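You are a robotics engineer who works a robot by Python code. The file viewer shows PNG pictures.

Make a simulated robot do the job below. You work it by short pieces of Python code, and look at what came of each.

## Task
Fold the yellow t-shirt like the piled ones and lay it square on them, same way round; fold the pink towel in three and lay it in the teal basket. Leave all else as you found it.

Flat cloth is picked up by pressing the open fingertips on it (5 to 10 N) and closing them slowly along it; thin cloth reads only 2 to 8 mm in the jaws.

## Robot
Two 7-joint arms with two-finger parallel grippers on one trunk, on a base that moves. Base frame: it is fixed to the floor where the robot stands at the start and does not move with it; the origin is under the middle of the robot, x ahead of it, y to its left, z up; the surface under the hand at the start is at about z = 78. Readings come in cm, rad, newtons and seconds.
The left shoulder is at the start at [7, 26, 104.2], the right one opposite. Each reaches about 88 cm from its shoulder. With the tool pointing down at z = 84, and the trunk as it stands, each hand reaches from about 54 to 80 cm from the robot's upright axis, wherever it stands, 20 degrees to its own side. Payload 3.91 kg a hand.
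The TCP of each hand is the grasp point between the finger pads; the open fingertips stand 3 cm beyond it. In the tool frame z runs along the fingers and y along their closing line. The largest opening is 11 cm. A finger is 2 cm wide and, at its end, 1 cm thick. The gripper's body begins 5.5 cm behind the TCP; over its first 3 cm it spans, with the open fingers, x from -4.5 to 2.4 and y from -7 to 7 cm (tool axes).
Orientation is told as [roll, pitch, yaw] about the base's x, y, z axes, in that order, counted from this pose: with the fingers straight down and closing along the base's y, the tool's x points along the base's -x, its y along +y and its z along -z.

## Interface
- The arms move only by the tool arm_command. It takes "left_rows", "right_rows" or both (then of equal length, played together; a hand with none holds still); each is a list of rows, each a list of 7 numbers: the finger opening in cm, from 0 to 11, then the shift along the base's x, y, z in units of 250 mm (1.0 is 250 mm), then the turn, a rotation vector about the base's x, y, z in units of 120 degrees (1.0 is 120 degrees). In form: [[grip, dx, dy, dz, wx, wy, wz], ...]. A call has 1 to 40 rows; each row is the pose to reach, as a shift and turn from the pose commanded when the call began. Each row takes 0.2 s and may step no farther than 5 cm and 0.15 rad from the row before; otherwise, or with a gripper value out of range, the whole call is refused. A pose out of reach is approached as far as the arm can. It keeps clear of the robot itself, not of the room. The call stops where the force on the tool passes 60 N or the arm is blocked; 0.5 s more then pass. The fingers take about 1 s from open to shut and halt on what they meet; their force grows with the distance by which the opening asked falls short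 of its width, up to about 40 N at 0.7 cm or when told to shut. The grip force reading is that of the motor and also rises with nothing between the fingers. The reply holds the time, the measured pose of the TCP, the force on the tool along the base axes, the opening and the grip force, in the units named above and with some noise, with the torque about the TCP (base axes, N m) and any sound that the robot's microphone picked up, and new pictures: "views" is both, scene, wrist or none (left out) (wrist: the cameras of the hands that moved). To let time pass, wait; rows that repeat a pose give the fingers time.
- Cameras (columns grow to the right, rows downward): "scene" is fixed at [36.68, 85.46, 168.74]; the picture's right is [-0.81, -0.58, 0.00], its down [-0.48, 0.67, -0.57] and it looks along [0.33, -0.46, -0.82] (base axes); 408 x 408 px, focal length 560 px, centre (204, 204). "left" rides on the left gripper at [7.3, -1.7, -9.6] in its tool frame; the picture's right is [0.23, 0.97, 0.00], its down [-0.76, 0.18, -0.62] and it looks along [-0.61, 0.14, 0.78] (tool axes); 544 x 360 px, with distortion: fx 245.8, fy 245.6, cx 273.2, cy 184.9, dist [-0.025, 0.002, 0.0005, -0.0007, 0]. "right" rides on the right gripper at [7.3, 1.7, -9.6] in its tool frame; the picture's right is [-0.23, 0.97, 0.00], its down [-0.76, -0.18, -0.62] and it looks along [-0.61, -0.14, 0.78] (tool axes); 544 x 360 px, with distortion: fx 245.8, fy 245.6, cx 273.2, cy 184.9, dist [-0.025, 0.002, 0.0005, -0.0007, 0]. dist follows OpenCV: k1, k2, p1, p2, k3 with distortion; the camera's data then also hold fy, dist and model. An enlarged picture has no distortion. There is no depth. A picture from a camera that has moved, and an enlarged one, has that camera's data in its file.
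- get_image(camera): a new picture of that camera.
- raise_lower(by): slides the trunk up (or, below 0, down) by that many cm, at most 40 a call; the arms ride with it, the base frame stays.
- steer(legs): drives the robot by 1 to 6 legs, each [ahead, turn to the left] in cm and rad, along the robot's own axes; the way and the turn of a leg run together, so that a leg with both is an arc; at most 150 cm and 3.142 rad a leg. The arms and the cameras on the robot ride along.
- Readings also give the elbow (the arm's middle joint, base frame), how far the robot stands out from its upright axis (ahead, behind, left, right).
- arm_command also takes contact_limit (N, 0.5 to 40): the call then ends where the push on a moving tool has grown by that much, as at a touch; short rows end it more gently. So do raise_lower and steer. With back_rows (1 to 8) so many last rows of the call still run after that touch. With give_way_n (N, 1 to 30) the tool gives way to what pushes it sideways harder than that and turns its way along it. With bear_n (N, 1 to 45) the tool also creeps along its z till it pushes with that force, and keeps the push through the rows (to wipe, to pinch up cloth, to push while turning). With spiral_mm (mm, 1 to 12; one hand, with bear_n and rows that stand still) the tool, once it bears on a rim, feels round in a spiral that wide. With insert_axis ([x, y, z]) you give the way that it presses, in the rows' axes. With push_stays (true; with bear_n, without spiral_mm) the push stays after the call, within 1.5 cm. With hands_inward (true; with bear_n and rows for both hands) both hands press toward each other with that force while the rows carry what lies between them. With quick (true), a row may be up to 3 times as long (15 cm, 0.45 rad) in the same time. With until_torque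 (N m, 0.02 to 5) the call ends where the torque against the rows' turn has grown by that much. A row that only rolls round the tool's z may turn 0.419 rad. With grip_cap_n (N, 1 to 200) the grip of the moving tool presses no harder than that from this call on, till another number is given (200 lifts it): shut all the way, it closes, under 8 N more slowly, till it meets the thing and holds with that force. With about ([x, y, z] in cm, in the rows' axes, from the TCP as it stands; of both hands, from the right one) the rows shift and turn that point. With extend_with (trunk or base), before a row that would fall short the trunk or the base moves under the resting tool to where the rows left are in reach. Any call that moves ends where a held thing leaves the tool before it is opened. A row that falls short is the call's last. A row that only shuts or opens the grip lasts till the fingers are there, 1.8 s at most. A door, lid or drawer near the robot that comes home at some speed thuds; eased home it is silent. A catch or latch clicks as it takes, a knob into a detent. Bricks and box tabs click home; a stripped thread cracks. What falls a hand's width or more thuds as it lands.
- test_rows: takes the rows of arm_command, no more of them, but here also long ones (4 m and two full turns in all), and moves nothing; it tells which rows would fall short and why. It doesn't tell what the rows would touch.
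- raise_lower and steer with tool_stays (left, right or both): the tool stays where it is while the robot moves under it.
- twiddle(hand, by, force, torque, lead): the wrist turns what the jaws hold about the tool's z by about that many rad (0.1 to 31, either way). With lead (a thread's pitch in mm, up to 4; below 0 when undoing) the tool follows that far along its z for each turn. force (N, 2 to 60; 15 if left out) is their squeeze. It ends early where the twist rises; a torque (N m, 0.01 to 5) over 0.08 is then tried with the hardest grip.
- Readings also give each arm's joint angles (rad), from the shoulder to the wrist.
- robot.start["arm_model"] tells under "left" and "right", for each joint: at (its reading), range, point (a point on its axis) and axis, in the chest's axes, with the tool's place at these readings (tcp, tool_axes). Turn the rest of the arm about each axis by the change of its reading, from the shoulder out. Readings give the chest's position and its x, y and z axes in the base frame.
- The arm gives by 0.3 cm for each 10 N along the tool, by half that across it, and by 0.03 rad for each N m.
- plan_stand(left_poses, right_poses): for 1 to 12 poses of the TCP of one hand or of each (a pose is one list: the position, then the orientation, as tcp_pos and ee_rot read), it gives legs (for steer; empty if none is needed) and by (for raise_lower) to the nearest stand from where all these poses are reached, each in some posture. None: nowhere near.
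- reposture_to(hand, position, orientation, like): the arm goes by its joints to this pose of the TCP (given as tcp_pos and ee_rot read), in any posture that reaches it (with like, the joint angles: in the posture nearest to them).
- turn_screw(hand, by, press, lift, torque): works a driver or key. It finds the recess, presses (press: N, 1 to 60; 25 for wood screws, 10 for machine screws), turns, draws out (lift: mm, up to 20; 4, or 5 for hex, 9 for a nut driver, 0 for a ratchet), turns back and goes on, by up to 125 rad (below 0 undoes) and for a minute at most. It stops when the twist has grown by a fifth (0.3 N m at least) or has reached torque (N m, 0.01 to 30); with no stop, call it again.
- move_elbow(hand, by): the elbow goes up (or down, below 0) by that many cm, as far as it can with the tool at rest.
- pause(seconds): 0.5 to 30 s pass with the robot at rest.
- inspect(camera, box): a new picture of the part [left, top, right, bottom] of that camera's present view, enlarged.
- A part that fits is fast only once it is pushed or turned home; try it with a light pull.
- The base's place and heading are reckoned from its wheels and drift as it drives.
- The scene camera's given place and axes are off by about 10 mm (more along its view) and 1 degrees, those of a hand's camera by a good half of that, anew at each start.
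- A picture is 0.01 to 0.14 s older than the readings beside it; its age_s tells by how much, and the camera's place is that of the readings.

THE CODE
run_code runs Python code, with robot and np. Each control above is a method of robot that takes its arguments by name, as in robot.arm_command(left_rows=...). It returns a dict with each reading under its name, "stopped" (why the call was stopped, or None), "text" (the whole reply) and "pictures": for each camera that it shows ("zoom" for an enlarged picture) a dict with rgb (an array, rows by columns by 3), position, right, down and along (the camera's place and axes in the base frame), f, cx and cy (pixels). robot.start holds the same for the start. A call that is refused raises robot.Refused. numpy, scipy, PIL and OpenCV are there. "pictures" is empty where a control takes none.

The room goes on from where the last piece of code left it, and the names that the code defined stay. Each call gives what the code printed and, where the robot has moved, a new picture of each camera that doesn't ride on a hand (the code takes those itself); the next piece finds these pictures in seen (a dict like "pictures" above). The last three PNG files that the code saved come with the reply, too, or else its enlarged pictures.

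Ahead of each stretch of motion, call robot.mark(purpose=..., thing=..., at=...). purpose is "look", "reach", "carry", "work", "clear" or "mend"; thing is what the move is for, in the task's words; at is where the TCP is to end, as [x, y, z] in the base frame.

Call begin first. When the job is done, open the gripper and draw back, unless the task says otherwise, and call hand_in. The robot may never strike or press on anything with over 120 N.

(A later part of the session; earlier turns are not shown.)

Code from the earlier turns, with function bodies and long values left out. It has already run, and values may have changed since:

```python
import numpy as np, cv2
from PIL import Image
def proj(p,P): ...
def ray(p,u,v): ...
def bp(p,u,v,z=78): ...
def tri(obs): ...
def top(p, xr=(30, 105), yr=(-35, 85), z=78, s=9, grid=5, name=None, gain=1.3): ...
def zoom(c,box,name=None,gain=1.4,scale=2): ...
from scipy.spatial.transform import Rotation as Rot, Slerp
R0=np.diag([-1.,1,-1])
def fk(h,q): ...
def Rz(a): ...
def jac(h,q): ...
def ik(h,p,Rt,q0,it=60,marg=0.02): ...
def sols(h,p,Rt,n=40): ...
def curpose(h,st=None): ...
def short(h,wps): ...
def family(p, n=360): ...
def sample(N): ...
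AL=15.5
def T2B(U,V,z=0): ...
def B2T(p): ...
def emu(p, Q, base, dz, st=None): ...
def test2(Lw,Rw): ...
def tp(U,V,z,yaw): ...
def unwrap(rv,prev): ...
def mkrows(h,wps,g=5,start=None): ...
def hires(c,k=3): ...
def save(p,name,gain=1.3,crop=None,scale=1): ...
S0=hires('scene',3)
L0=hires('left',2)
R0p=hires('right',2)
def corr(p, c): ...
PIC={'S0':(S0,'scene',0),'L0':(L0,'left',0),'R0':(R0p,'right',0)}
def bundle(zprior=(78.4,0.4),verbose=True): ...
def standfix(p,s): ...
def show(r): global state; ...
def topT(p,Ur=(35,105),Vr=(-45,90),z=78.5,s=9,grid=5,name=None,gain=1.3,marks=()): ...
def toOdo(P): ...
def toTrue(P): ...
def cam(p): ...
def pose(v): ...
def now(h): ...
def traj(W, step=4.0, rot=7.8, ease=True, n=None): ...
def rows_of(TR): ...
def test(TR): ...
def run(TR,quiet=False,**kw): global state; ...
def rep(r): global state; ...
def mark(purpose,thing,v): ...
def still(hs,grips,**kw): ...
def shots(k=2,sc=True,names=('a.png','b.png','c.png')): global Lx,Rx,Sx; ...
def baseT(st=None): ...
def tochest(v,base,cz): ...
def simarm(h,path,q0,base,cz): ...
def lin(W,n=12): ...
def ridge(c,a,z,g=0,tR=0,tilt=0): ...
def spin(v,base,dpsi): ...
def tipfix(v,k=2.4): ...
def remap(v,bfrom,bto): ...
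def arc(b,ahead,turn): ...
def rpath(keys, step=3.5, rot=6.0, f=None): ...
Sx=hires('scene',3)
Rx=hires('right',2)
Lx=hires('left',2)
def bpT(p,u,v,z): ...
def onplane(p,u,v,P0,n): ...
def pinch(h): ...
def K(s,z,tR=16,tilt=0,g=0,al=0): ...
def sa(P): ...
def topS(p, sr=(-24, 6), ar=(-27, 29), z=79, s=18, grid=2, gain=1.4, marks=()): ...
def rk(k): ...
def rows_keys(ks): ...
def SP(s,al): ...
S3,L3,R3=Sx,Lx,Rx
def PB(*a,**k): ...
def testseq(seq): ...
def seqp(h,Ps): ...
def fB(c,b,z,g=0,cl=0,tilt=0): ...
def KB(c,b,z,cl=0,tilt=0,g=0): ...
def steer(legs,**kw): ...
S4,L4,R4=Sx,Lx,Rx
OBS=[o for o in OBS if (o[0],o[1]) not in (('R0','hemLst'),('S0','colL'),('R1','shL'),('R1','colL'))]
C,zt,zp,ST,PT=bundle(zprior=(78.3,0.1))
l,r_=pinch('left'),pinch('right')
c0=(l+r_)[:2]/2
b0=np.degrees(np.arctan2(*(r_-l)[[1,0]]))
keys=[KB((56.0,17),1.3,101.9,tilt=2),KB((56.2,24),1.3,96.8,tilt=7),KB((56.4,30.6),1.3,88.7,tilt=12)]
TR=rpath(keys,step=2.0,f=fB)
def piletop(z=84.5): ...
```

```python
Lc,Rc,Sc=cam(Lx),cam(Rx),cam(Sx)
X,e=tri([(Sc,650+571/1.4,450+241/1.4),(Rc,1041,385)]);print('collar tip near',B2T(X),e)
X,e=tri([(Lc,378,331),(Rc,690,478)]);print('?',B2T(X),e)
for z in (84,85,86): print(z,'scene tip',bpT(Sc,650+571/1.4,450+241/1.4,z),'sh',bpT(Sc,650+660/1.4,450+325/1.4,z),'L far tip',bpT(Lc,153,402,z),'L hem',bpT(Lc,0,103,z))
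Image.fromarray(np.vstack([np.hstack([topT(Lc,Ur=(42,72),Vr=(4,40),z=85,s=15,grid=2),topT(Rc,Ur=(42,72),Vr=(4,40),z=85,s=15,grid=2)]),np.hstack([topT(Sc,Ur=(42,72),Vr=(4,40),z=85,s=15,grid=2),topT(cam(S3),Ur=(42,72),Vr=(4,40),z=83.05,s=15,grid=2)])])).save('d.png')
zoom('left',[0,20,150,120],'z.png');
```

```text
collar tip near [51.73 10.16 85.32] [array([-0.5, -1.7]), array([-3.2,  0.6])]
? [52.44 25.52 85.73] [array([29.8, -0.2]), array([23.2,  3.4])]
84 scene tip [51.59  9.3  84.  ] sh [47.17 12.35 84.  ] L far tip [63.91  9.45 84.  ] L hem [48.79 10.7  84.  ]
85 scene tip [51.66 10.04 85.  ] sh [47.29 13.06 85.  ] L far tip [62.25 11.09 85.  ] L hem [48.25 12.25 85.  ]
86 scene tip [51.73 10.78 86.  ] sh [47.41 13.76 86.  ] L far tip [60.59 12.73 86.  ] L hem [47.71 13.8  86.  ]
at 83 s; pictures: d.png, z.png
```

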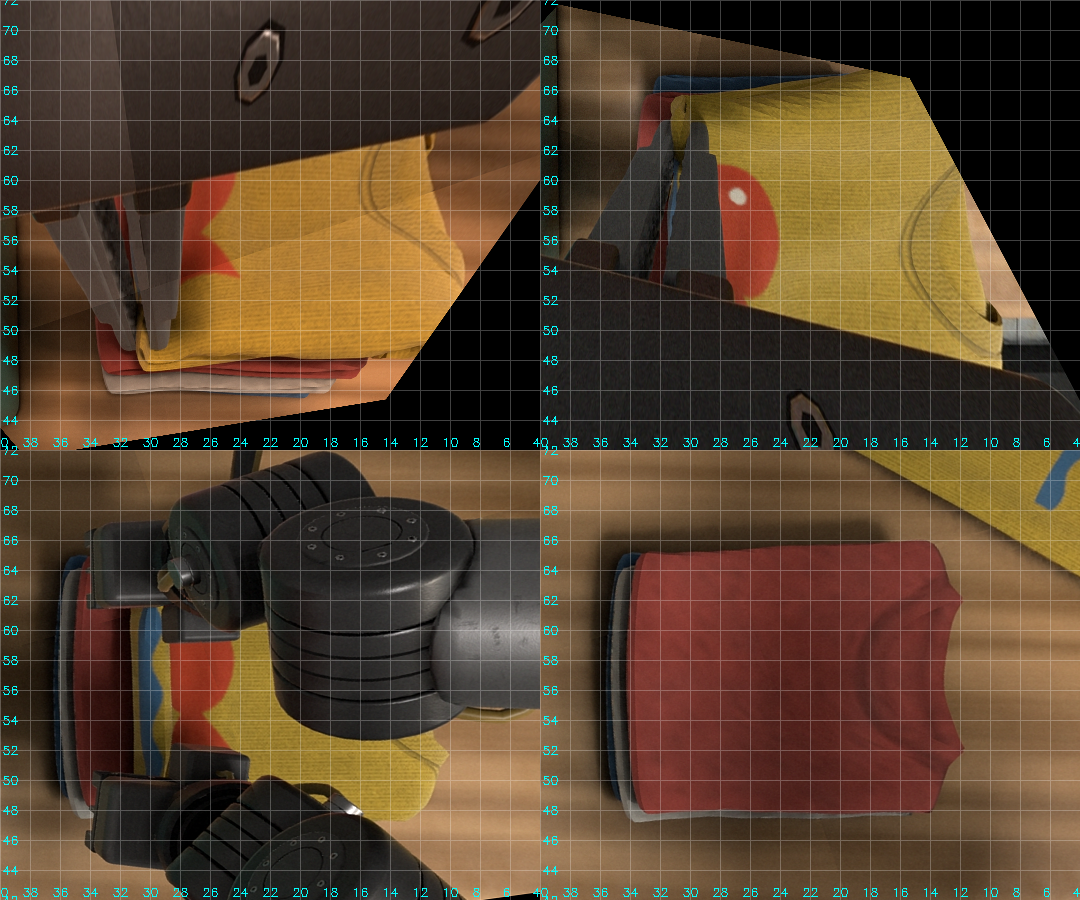

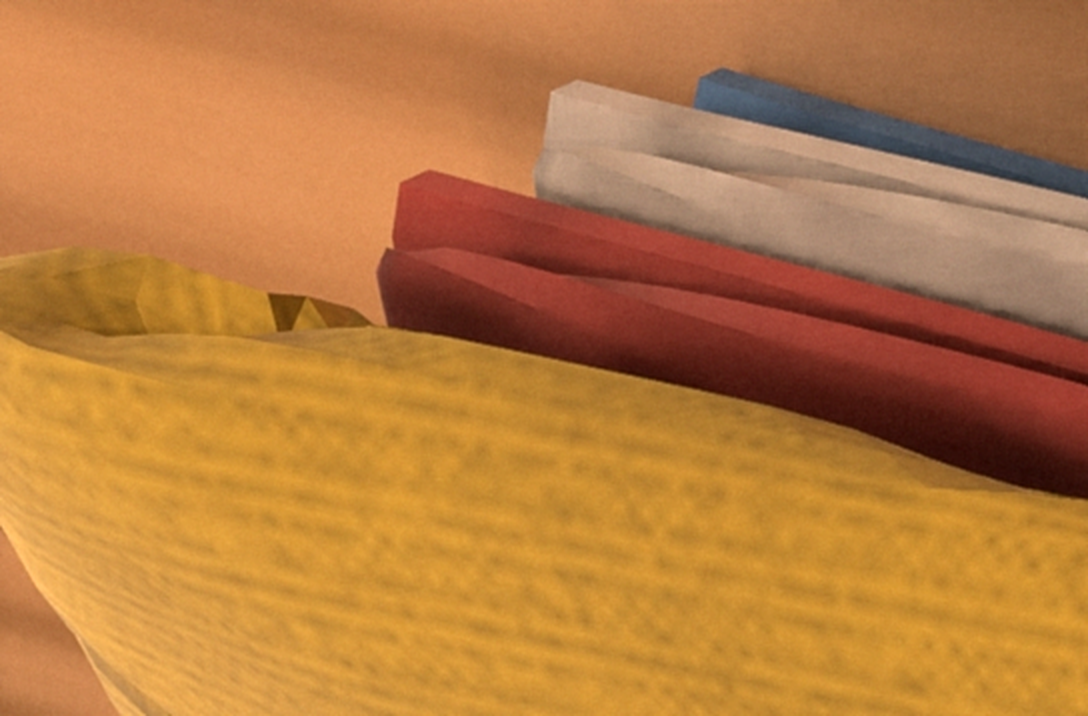

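```python
def rows_B(ks):
    P=[PB(k[:2],k[2],k[3],k[6],k[4],k[5]) for k in ks]; return {h:np.array([p[h] for p in P]) for h in('left','right')}
D=rows_B([KB((56.4,31.1),1.3,88.8,tilt=11),KB((56.4,31.7),1.3,88.8,tilt=10),KB((56.4,32.0),1.3,88.7,tilt=10)])
REL=rows_B([KB((56.4,32.0),1.3,88.7,tilt=10,g=2),KB((56.4,32.5),1.3,88.7,tilt=9,g=3),KB((56.4,33.2),1.3,88.8,tilt=7,g=3.5),KB((56.4,33.9),1.3,89.3,tilt=5,g=3.5),KB((56.4,34.2),1.3,91,tilt=3,g=3.5),KB((56.4,34),1.3,93.5,tilt=0,g=3.5),KB((56.4,33.5),1.3,95,tilt=0,g=3.5)])
t_=test({h:np.vstack([D[h],REL[h]]) for h in D}); print(t_)
if 'every' in t_:
    run(D)
    mark('clear','yellow t-shirt',REL['left'][-1]); run(REL); shots()
    save(Sx,'a.png',crop=(650,450,1224,1100),scale=1.4);save(Lx,'b.png');save(Rx,'c.png')
```

```text
every row is in reach
t 83.5 stopped None base [16.19, -0.53, 1.073] chest z 124.12
left [49.17 32.23 88.65 -4.75 -9.85 -3.92] F [0.8, 0.7, 0.2] open 0.68 gf 21.7
    q [1.628, 0.07, -2.033, 1.538, -0.953, 0.164, 2.176] elbow T [ 27.9   45.67 124.9 ]
right [  63.54   32.57   88.68 -178.98  -10.21    0.74] F [-0.6, -1.3, 2.1] open 0.68 gf 27.2
    q [1.628, -0.157, -2.342, 0.874, -1.145, 0.593, 0.29] elbow T [ 58.7   14.71 124.1 ]
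["left joints allow a turn about the tool's z of: [5.411, -1.047]", "right joints allow a turn about the tool's z of: [2.967, -3.491]"]
t 85.9 stopped None base [16.19, -0.53, 1.073] chest z 124.17
left [49.23 33.38 94.95 -4.92  0.05 -4.09] F [0.2, 1.0, -0.4] open 3.46 gf 0.2
    q [1.785, 0.031, -2.016, 1.642, -1.07, 0.131, 2.295] elbow T [ 28.45  44.28 130.9 ]
right [  63.53   33.7    94.92 -178.48   -0.14    1.09] F [-0.1, 0.5, -0.5] open 3.53 gf 0.0
    q [1.747, 0.021, -2.117, 1.157, -1.127, 0.391, 0.379] elbow T [ 63.6   10.66 129.2 ]
["left joints allow a turn about the tool's z of: [5.585, -0.698]", "right joints allow a turn about the tool's z of: [2.793, -3.665]"]
at 86 s; pictures: scene, a.png, b.png, c.png
```

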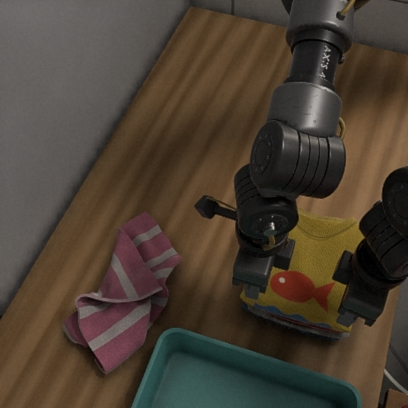

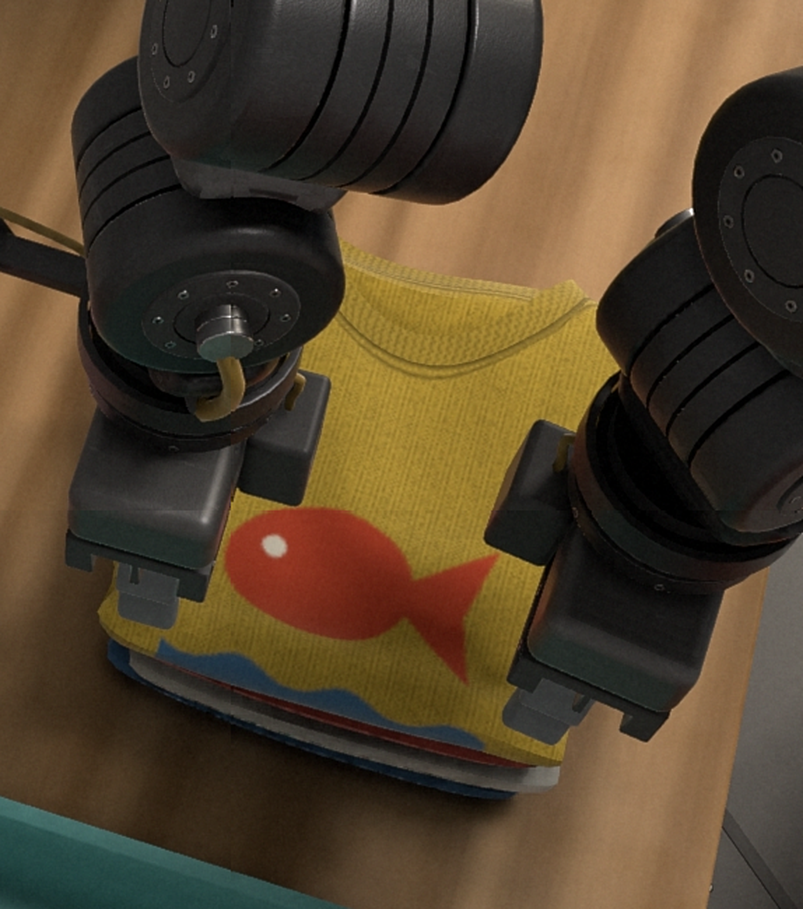

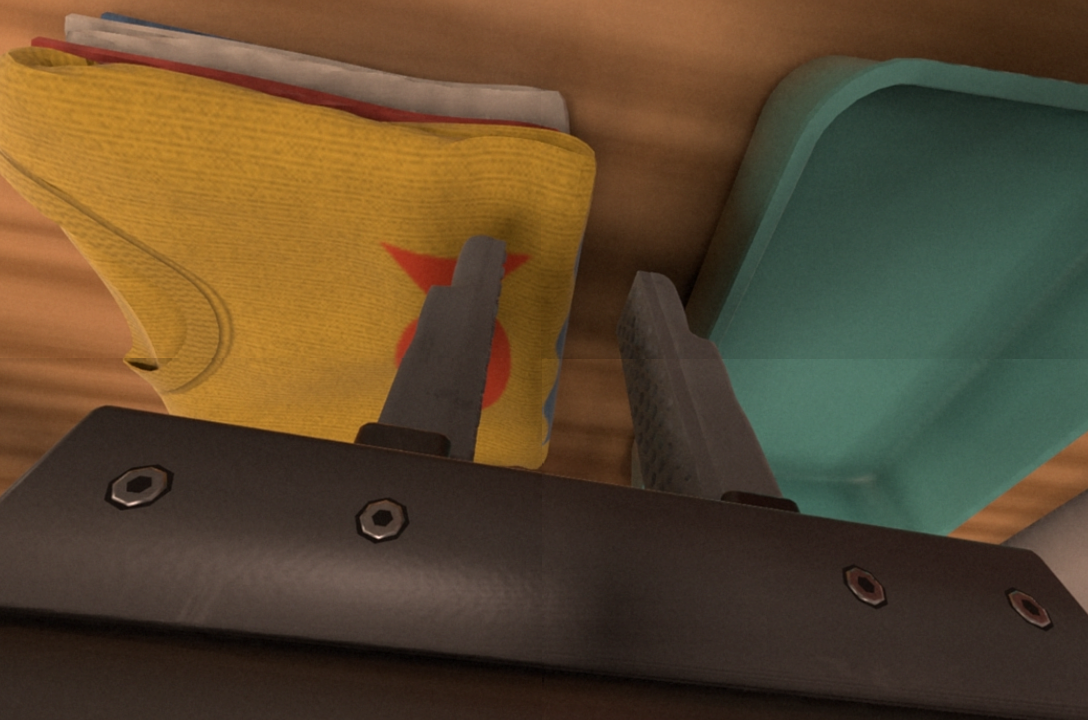

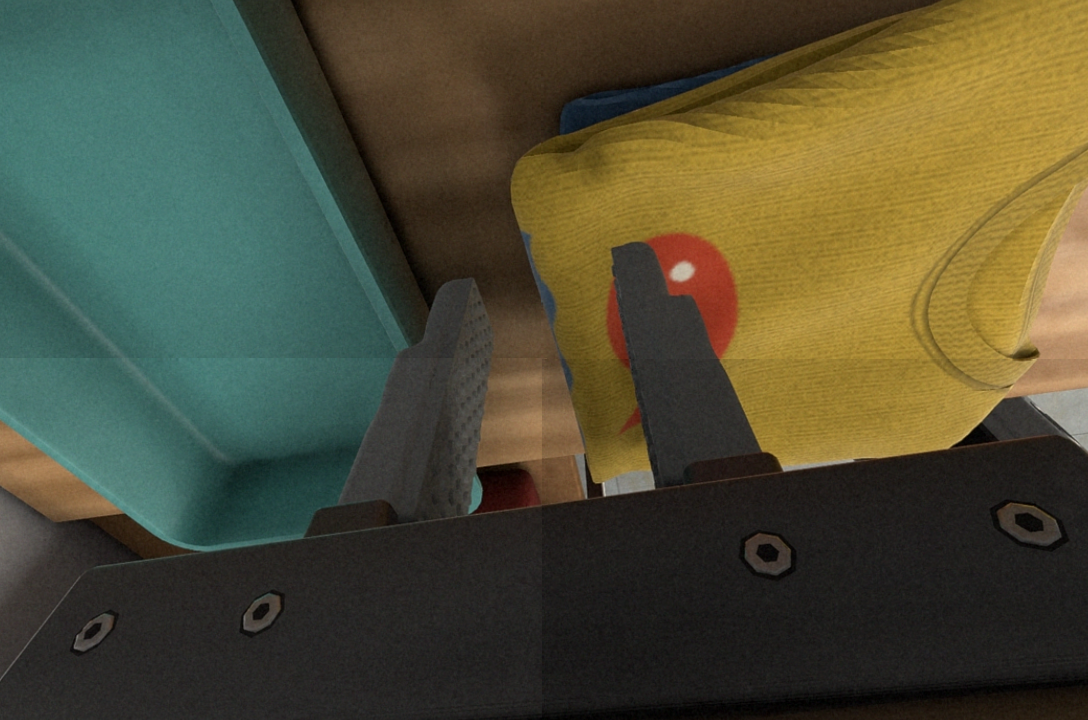

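```python
print(now('left'),now('right'),baseT())
S5=hires('scene',4);L5=hires('left',2);R5=hires('right',2)
Lc,Rc,Sc=cam(L5),cam(R5),cam(S5)
Image.fromarray(np.vstack([np.hstack([topT(Lc,Ur=(42,72),Vr=(4,40),z=85,s=15,grid=2),topT(Rc,Ur=(42,72),Vr=(4,40),z=85,s=15,grid=2)]),np.hstack([topT(Sc,Ur=(42,72),Vr=(4,40),z=85,s=15,grid=2),topT(cam(S3),Ur=(42,72),Vr=(4,40),z=83.05,s=15,grid=2)])])).save('a.png')
topT(Sc,Ur=(70,102),Vr=(14,58),z=79.5,s=24,grid=2,name='b.png');
save(R4,'c.png')
```

```text
[49.23 33.38 94.95 -4.92  0.05 -4.09  3.5 ] [  63.53   33.7    94.92 -178.48   -0.14    1.09    3.5 ] [15.22 -4.59 46.11]
at 86 s; pictures: a.png, b.png, c.png
```

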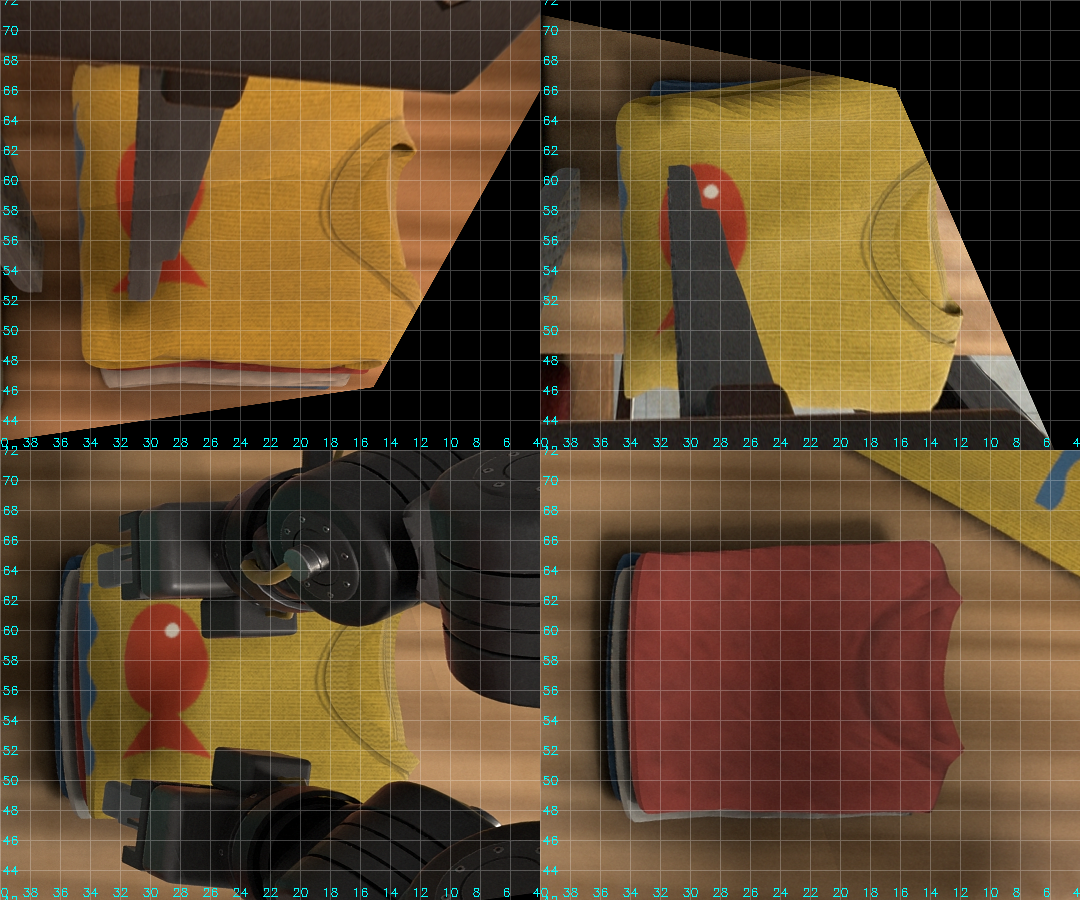

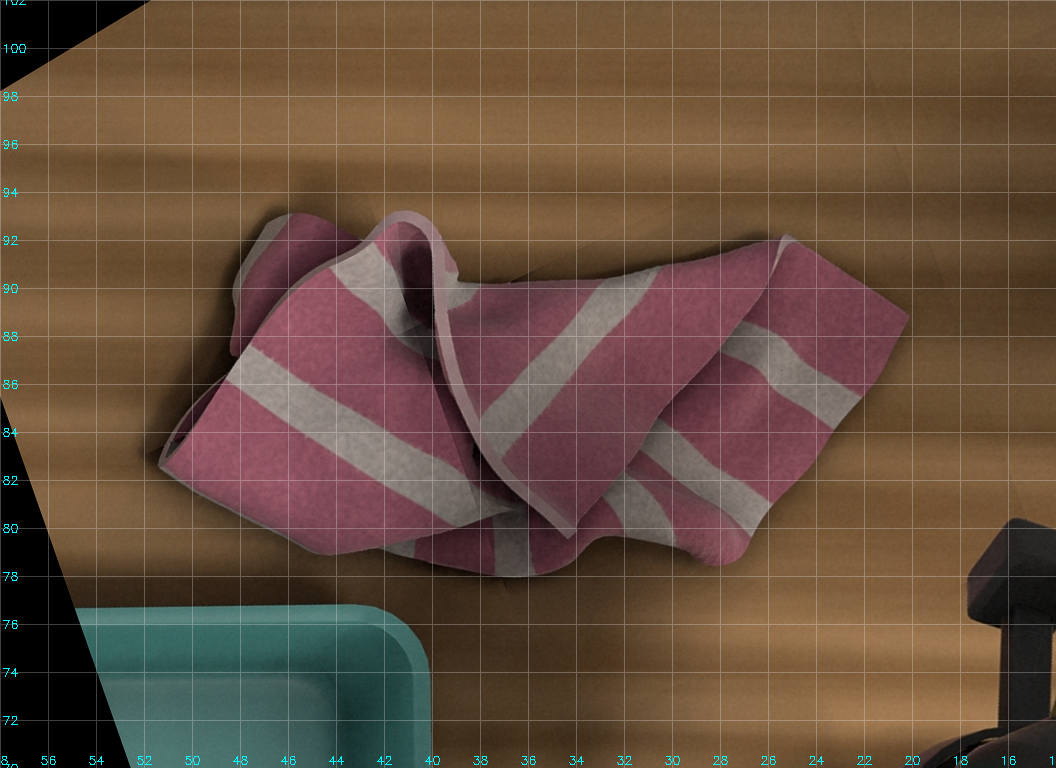

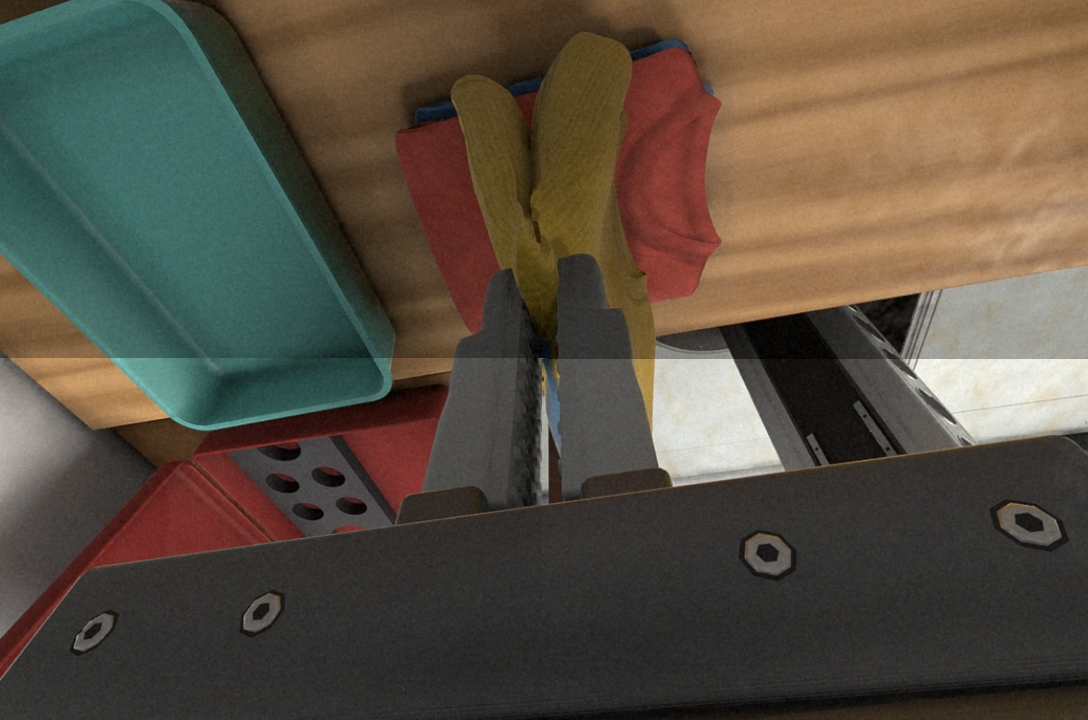

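```python
def camfrom(h,v,k=2):
    # camera of hand h for a pose v in the table frame (as base-frame data)
    Q=Rz(AL)@Rot.from_rotvec(np.radians([v[4],v[5],0])).as_matrix()@Rz(v[3])@R0
    ref={'left':L0,'right':R0p}[h]; p0=np.array(robot.start[h+'_tcp_pos'])
    P=dict(ref); P['position']=T2B(*v[:3])+Q@R0.T@(ref['position']-p0)
    for kk in('right','down','along'): P[kk]=Q@R0.T@ref[kk]
    return corr(P,C[h])
c43=camfrom('right',[54.78,-10.67,96.12,-298.62,-14.03,7.66]); b43=np.array([22.15,-2.92,-5.31])
def rob(P,b): return (Rz(-b[2])@(np.r_[P[:2],0]-[b[0],b[1],0]))[:2]
for z in (10,20,30,35):
    print(z,'rim r',[np.linalg.norm(rob(bpT(c43,u,v,z),b43)).round(1) for u,v in((963,90),(945,135),(903,180))],'foot',rob(bpT(c43,865,112,z),b43),rob(bpT(c43,810,0,z),b43))
b4=np.array([15.22,-4.59,46.11])
for u,v in ((720,327),(785,470),(850,306),(975,445)):
    c=cam(R4);o=rob(B2T(c['position']),b4);d=(Rz(-b4[2])@B2T(ray(c,u,v)))[:2];d/=np.linalg.norm(d); print((u,v),'from',o,'dir',d,'miss',np.cross(np.r_[o,0],np.r_[d,0])[2].round(1))
# towel corner B from earlier hand pictures
c29=camfrom('right',[87.71,-4.62,103.66,-183.61,0.11,-0.01]); c68=camfrom('right',[78.84,-3.01,110.09,-208.2,0.41,1.01])
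X,e=tri([(cam(S0),486,866),(c29,98,410),(c68,247,404)]);print('B',B2T(X),e)
X,e=tri([(cam(S0),437,635),(c29,213,202),(c68,252,192)]);print('A',B2T(X),e)
```

```text
10 rim r [np.float64(32.5), np.float64(32.7), np.float64(30.8)] foot [-11.82  14.09] [-11.18  -5.74]
20 rim r [np.float64(26.2), np.float64(26.8), np.float64(25.7)] foot [-7.46 11.83] [-6.89 -5.95]
30 rim r [np.float64(20.0), np.float64(21.0), np.float64(21.0)] foot [-3.11  9.57] [-2.6  -6.15]
35 rim r [np.float64(17.0), np.float64(18.3), np.float64(18.8)] foot [-0.93  8.43] [-0.46 -6.26]
(720, 327) from [ 57.64 -22.82] dir [-0.89  0.46] miss 6.3
(785, 470) from [ 57.64 -22.82] dir [-0.89  0.46] miss 6.4
(850, 306) from [ 57.64 -22.82] dir [-0.98  0.18] miss -12.2
(975, 445) from [ 57.64 -22.82] dir [-0.99  0.17] miss -12.6
B [78.58 36.28 84.16] [array([-0.2,  0.3]), array([-1.2,  1.4]), array([ 0.6, -1.3])]
A [89.11 19.76 78.8 ] [array([-1.6,  0.2]), array([-2.2,  2.9]), array([ 2.1, -2.6])]
at 86 s; pictures: none, as the robot has not moved
```

```python
B=baseT(); b2=arc(B,14.7,-0.37); print(b2,[remap(now(h),B,b2)[:4] for h in('left','right')])
mark('reach','pink towel',[87,21,81.5])
r=steer([[14.7,-0.37]])
S6=hires('scene',4);L6=hires('left',2);R6=hires('right',2)
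save(S6,'a.png',scale=.7);save(L6,'b.png');save(R6,'c.png')
```

```text
[27.12  3.9  24.92] [array([ 72.56,  27.01,  94.95, -26.12]), array([  86.01,   22.13,   94.92, -199.68])]
t 88.0 stopped None base [25.67, 11.12, 0.701] chest z 124.17
left [ 72.68  27.28  95.07 -26.06  -1.48  -3.93] F [0.3, 0.7, -0.4] open 3.46 gf 0.0
    q [1.785, 0.033, -2.014, 1.642, -1.07, 0.131, 2.295] elbow T [ 57.36  44.94 130.9 ]
right [  86.14   22.45   94.99 -199.64    0.31    0.86] F [-0.6, 0.6, 0.1] open 3.53 gf 0.0
    q [1.745, 0.021, -2.114, 1.161, -1.127, 0.386, 0.382] elbow T [ 78.03   0.89 129.2 ]
baseT [27.45  4.13 24.8 ] [67.0, 28.0, 33.0, 33.0]
at 88 s; pictures: scene, a.png, b.png, c.png
```

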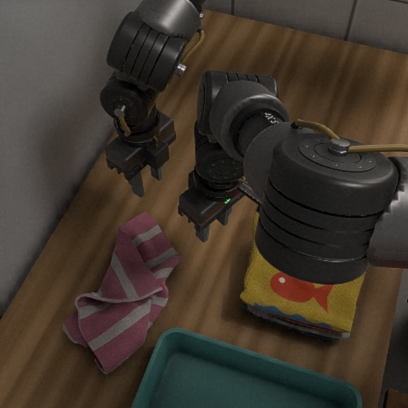

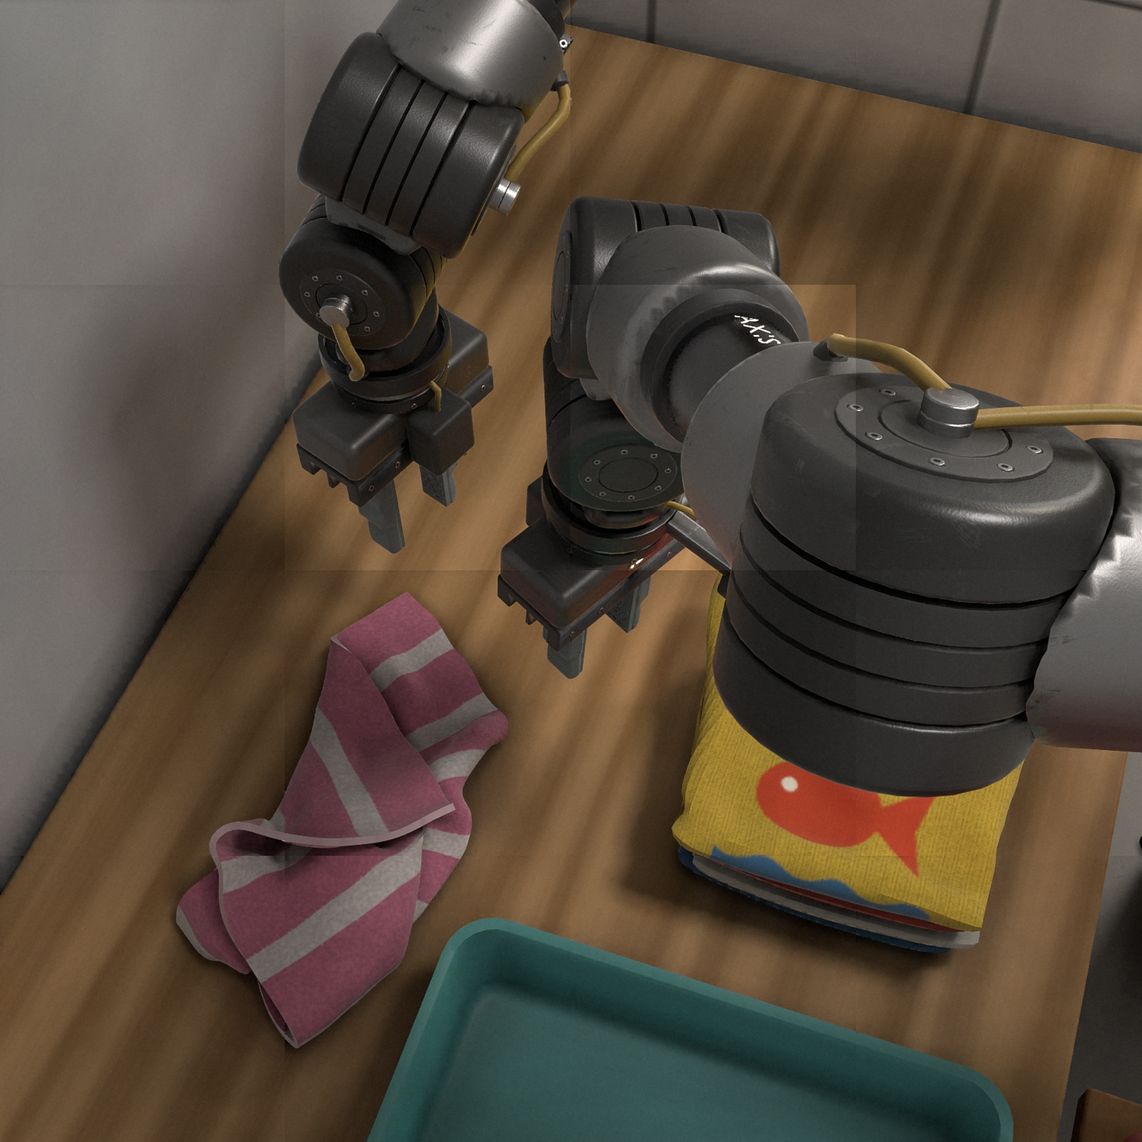

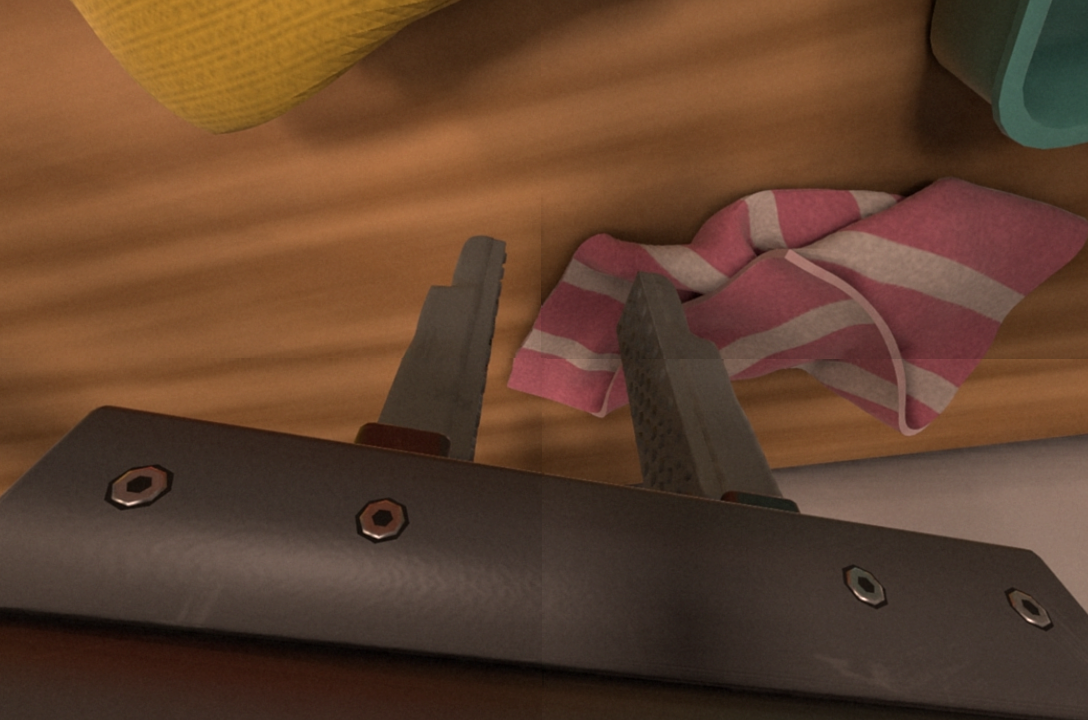

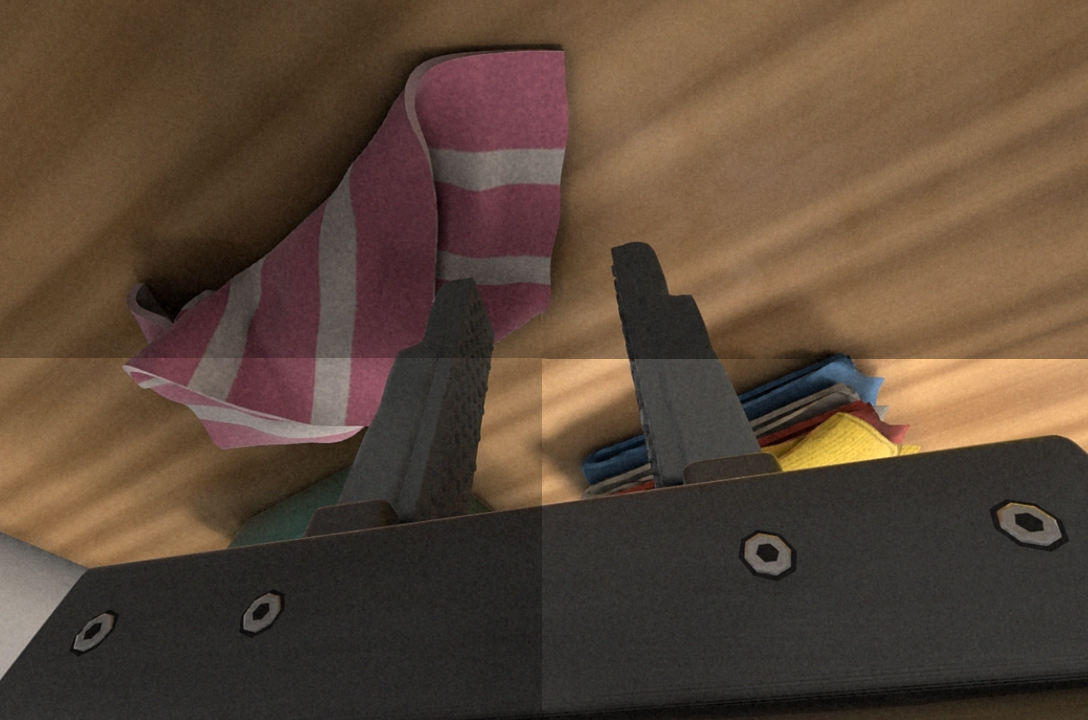

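```python
zL=zoom('left',[340,80,490,230],'a.png',gain=1.6); zL['cam']='left'
zS=zoom('scene',[100,240,190,330],'b.png',gain=1.6); zS['cam']='scene'
zR=zoom('right',[50,110,230,230],'c.png',gain=1.9); zR['cam']='right'
print(zL['rgb'].shape,zS['rgb'].shape,zR['rgb'].shape)
```

```text
(358, 544, 3) (408, 408, 3) (358, 544, 3)
at 88 s; pictures: a.png, b.png, c.png
```

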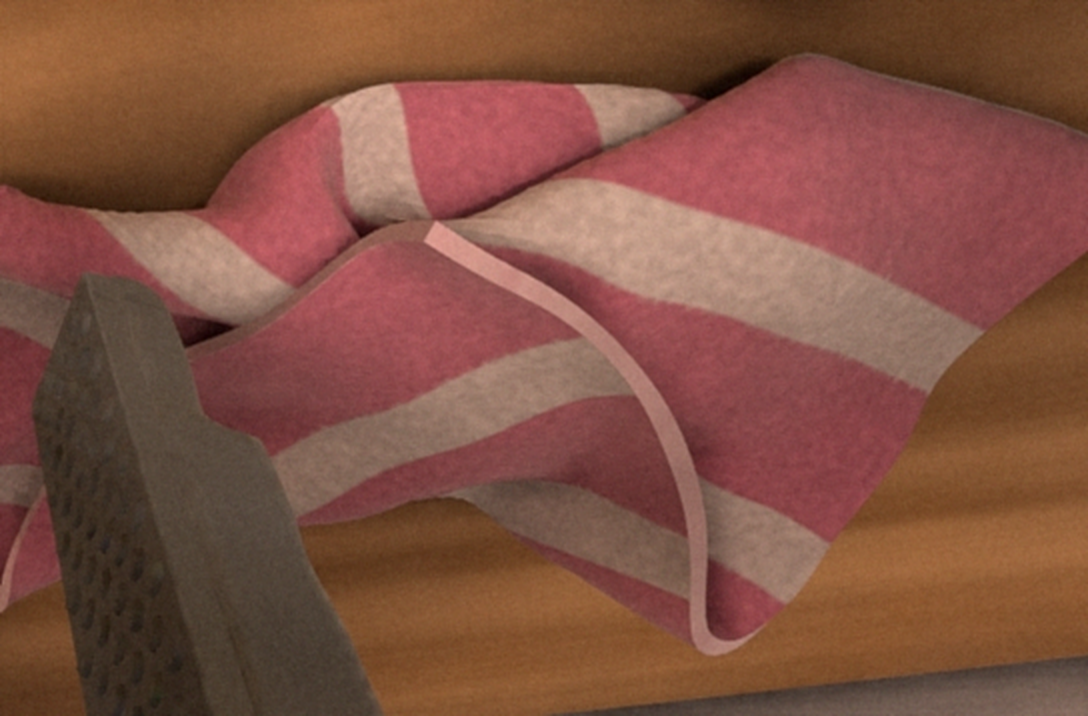

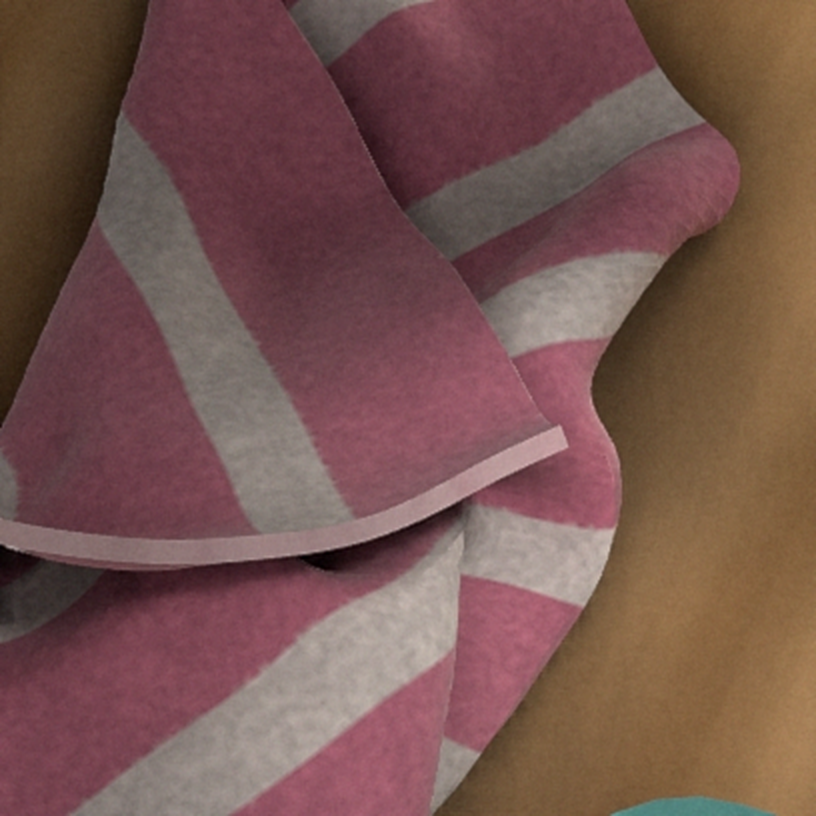

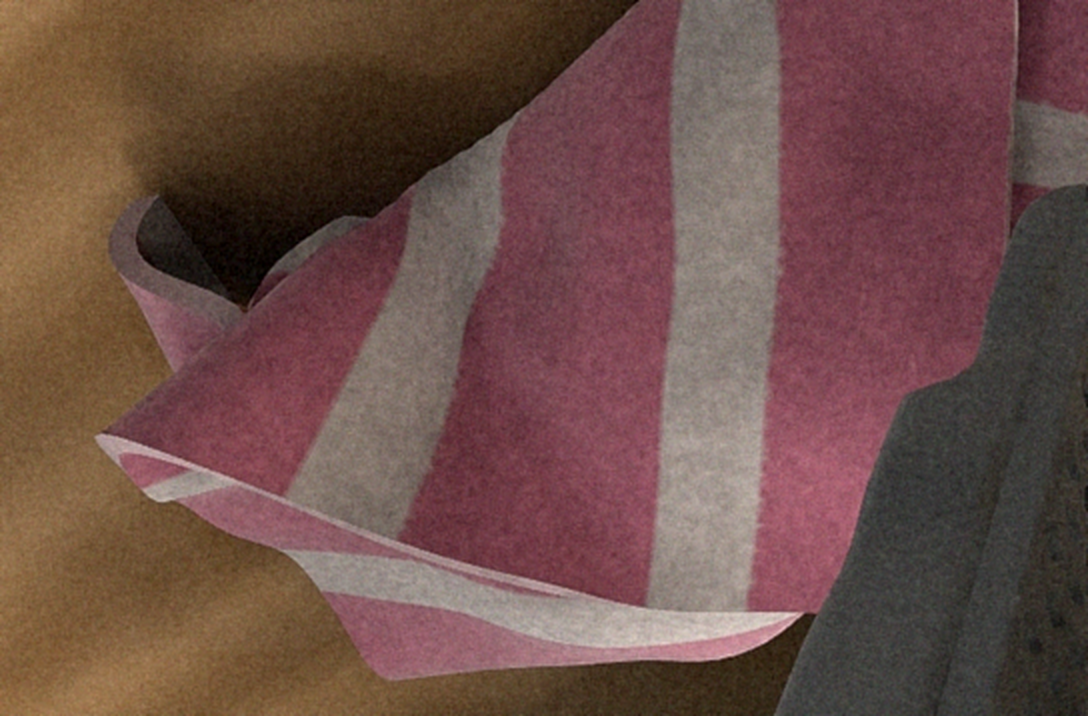

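```python
PIC.update(L6=(L6,'left',3),R6=(R6,'right',3),zL=(zL,'left',3),zR=(zR,'right',3),zS=(zS,'scene',0))
OBS+=[('L6','tA',507,386),('R6','tA',564,51),('zL','x_B',424/2,243/2),('zS','x_B',559/2,425/2),
('zL','x_s1a',583/2,336/2),('zS','x_s1a',352/2,519/2),('zR','x_s1a',747/2,612/2),
('zL','x_s1b',634/2,396/2),('zS','x_s1b',256/2,533/2),('zR','x_s1b',646/2,606/2),
('zL','x_s2a',687/2,535/2),('zR','x_s2a',402/2,538/2),('zL','x_s2b',690/2,598/2),('zR','x_s2b',286/2,497/2),
('zL','x_l3a',333/2,103/2),('zS','x_l3a',614/2,529/2),('zL','x_l3b',395/2,83/2),('zS','x_l3b',584/2,606/2),
('R6','x_a1',565,149),('S0','x_a1',473,673),('L6','x_a1',522,347),('R6','x_a2',560,183),('S0','x_a2',487,696),('L6','x_a2',534,329),
('R6','p_colF',905,425),('R6','x_loop',124,366),('zL','x_loop',715/2,653/2)]
OBS=[o for o in OBS if o[1]!='tB' and (o[0],o[1])!=('R6','p_colF')]
C,zt,zp,ST,PT=bundle(zprior=(78.3,0.1)); SF=ST[3].copy()
for n in PT:
    if n.startswith('x_') or n=='tA': print(n,B2T(PT[n]))
print(now('left'),now('right'),baseT())
# curves by two views
def curve3(pa,A,pb,Bc):
    Bc=np.array(Bc,float); Bd=np.vstack([np.linspace(a,b,30) for a,b in zip(Bc[:-1],Bc[1:])]); out=[]
    for u,v in A:
        best=min((tri([(pa,u,v),(pb,*q)]) for q in Bd),key=lambda t:np.abs(t[1]).sum()); out.append(np.r_[B2T(best[0]),np.abs(best[1]).sum()])
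    return np.array(out)
print('short edge',curve3(cam(zL),np.array([(424,243),(380,243),(330,278),(270,318),(190,350)])/2,cam(zS),np.array([(559,425),(546,423),(510,355),(455,267),(405,212),(365,145),(290,10)])/2))
print('short edge R',curve3(cam(R6),[(437,270),(437,210),(428,150),(412,105),(430,68),(480,53)],cam(S0),[(486,866),(465,830),(436,790),(405,738),(380,700),(358,682),(380,668),(437,635)]))
```

```text
cost 33.15230511832735 zt 78.31738814977304 zp 83.09878043366575 {'scene': array([ 0.41, -0.2 , -0.88, -0.3 ,  0.1 ,  0.71]), 'left': array([-0.47,  0.37,  0.68, -0.24, -0.48, -0.31]), 'right': array([ 0.08, -0.03,  0.91, -0.51, -0.42, -0.07])} {1: array([-0.35,  0.09,  0.  ]), 2: array([-0.29,  0.16,  0.15]), 3: array([-0.63,  0.63, -0.52])}
[('S0', 'slLtip', [-1.9, -0.6]), ('S0', 'neckL', [-1.7, -0.8]), ('S0', 'p_colF', [-0.2, -3.8]), ('R1', 'slLtip', [0.4, 1.5]), ('L1', 'x_tC', [0.2, 1.9])]
tA [89.09 19.36 78.35]
x_B [78.75 35.89 84.17]
x_a1 [85.72 21.46 78.55]
x_a2 [84.4  22.6  78.36]
x_l3a [78.09 35.5  79.25]
x_l3b [78.18 36.97 78.71]
x_loop [90.87 42.98 85.82]
x_s1a [81.51 39.04 84.44]
x_s1b [82.92 40.04 84.89]
x_s2a [86.7  41.55 85.48]
x_s2b [88.46 41.83 85.86]
x_tC [82.29 51.46 80.63]
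[ 72.83  27.18  95.07 -26.72  -1.52  -3.92   3.5 ] [  86.24   22.2    94.99 -200.3     0.32    0.86    3.5 ] [27.34  4.55 24.14]
short edge [[78.79 35.9  84.13  0.1 ]
 [79.3  35.42 83.11  0.5 ]
 [80.16 34.57 82.77  0.8 ]
 [81.29 33.47 82.21  0.6 ]
 [82.85 31.91 80.81  0.1 ]]
short edge R [[84.58 30.44 79.75  0.  ]
 [88.29 25.81 85.44  0.  ]
 [89.54 26.46 80.18  0.3 ]
 [91.29 25.69 80.45  0.4 ]
 [91.87 24.66 78.36  0.3 ]
 [90.82 23.52 72.01  0.1 ]]
at 88 s; pictures: none, as the robot has not moved
```

```python
def t2(*o):
    X,e=tri(list(o)); return B2T(X),np.abs(e).max()
a,b=cam(zL),cam(zS)
print(t2((a,563/2,178/2),(b,452/2,655/2)))
print(t2((a,930/2,390/2),(cam(S0),262,1029)),t2((a,985/2,330/2),(cam(S0),277,1052)))
print('stripe4 near edge',curve3(a,np.array([(480,245),(540,255),(600,283),(680,308),(780,335)])/2,b,np.array([(462,530),(420,568),(330,615),(200,720),(70,815)])/2))
print('stripe4 far edge',curve3(a,np.array([(600,180),(700,210),(800,245)])/2,b,np.array([(452,655),(340,735),(232,815),(100,900)])/2))
print('stripe1 on flap',curve3(a,np.array([(583,336),(520,352),(450,382),(380,412),(300,440)])/2,b,np.array([(352,519),(310,440),(260,350),(205,270),(170,190),(125,115)])/2))
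print('fold silhouette',curve3(a,np.array([(470,218),(520,192),(620,148),(700,105)])/2,b,np.array([(465,500),(460,580),(452,680),(435,780),(420,900)])/2))
```

```text
(array([79.65, 39.66, 81.31]), np.float64(2.5))
(array([86.85, 48.29, 82.08]), np.float64(0.5)) (array([85.58, 49.12, 81.79]), np.float64(1.4))
stripe4 near edge [[82.02 38.74 79.89  0.1 ]
 [81.13 39.13 81.95  0.1 ]
 [84.64 42.25 78.71  0.1 ]
 [85.58 44.12 79.07  0.1 ]
 [84.89 44.97 81.5   0.5 ]]
stripe4 far edge [[79.97 40.38 81.32  0.1 ]
 [80.57 42.02 82.19  0.1 ]
 [81.98 44.27 82.11  0.1 ]]
stripe1 on flap [[81.51 39.03 84.44  1.  ]
 [82.27 38.25 83.66  0.9 ]
 [83.37 37.18 82.98  0.1 ]
 [84.62 35.98 82.19  0.6 ]
 [86.24 34.48 80.93  0.6 ]]
fold silhouette [[80.14 37.77 81.53  0.5 ]
 [79.82 38.76 81.41  0.6 ]
 [79.25 40.6  81.41  0.3 ]
 [78.92 42.25 80.91  0.5 ]]
at 88 s; pictures: none, as the robot has not moved
```

```python
def leanvec(ang_dir,deg):
    a=np.radians(ang_dir); return deg*np.array([-np.sin(a),np.cos(a)])
def tipp(U,V,ztip,yaw,ldir=0,ldeg=0,g=0):
    return tipfix([U,V,ztip+3,yaw,*leanvec(ldir,ldeg),g],3)
def tips(h):
    v=now(h); up=Rot.from_rotvec(np.radians([v[4],v[5],0])).as_matrix()[:,2]; return v[:3]-3*up
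gB=lambda z,g=9: tipp(80.24,36.68,z,-131.4,228.6,28,g)
W={'left':[tipp(76.5,33,91.5,-75,228.6,10,6),gB(87)],'right':[tipp(88,18.5,91,-245,0,0,4),tipp(89,17.5,88,-300,0,0,4.5)]}
TR=traj(W)
T2={'left':np.vstack([TR['left'],gB(81.7),tipp(79,40,90,-131,228.6,10),tipp(79,40,90,-131,228.6,10)]),'right':np.vstack([TR['right'],TR['right'][-1],TR['right'][-1],tipp(88,22.7,78.4,-302)])}
t_=test(T2);print(len(TR['left']),t_)
if 'every' in t_:
    mark('reach','pink towel',gB(81.7)); run(TR); shots()
```

```text
16 every row is in reach
t 92.5 stopped None base [25.68, 11.13, 0.701] chest z 124.35
left [  79.47   35.62   89.62 -131.53   21.06  -18.65] F [0.6, -0.5, -1.4] open 8.93 gf 0.0
    q [1.682, -0.084, -2.21, 1.431, -1.127, -0.258, 0.401] elbow T [ 59.58  41.36 126.7 ]
right [  89.09   17.52   91.04 -299.82    0.      0.  ] F [0.1, 0.2, -0.4] open 4.43 gf 0.2
    q [1.599, 0.15, -1.939, 1.126, -1.251, 0.18, 1.941] elbow T [ 80.01  -3.42 124.3 ]
["left joints allow a turn about the tool's z of: [3.491, -2.793]", "right joints allow a turn about the tool's z of: [1.047, -5.236]"]
at 93 s; pictures: scene, a.png, b.png, c.png
```

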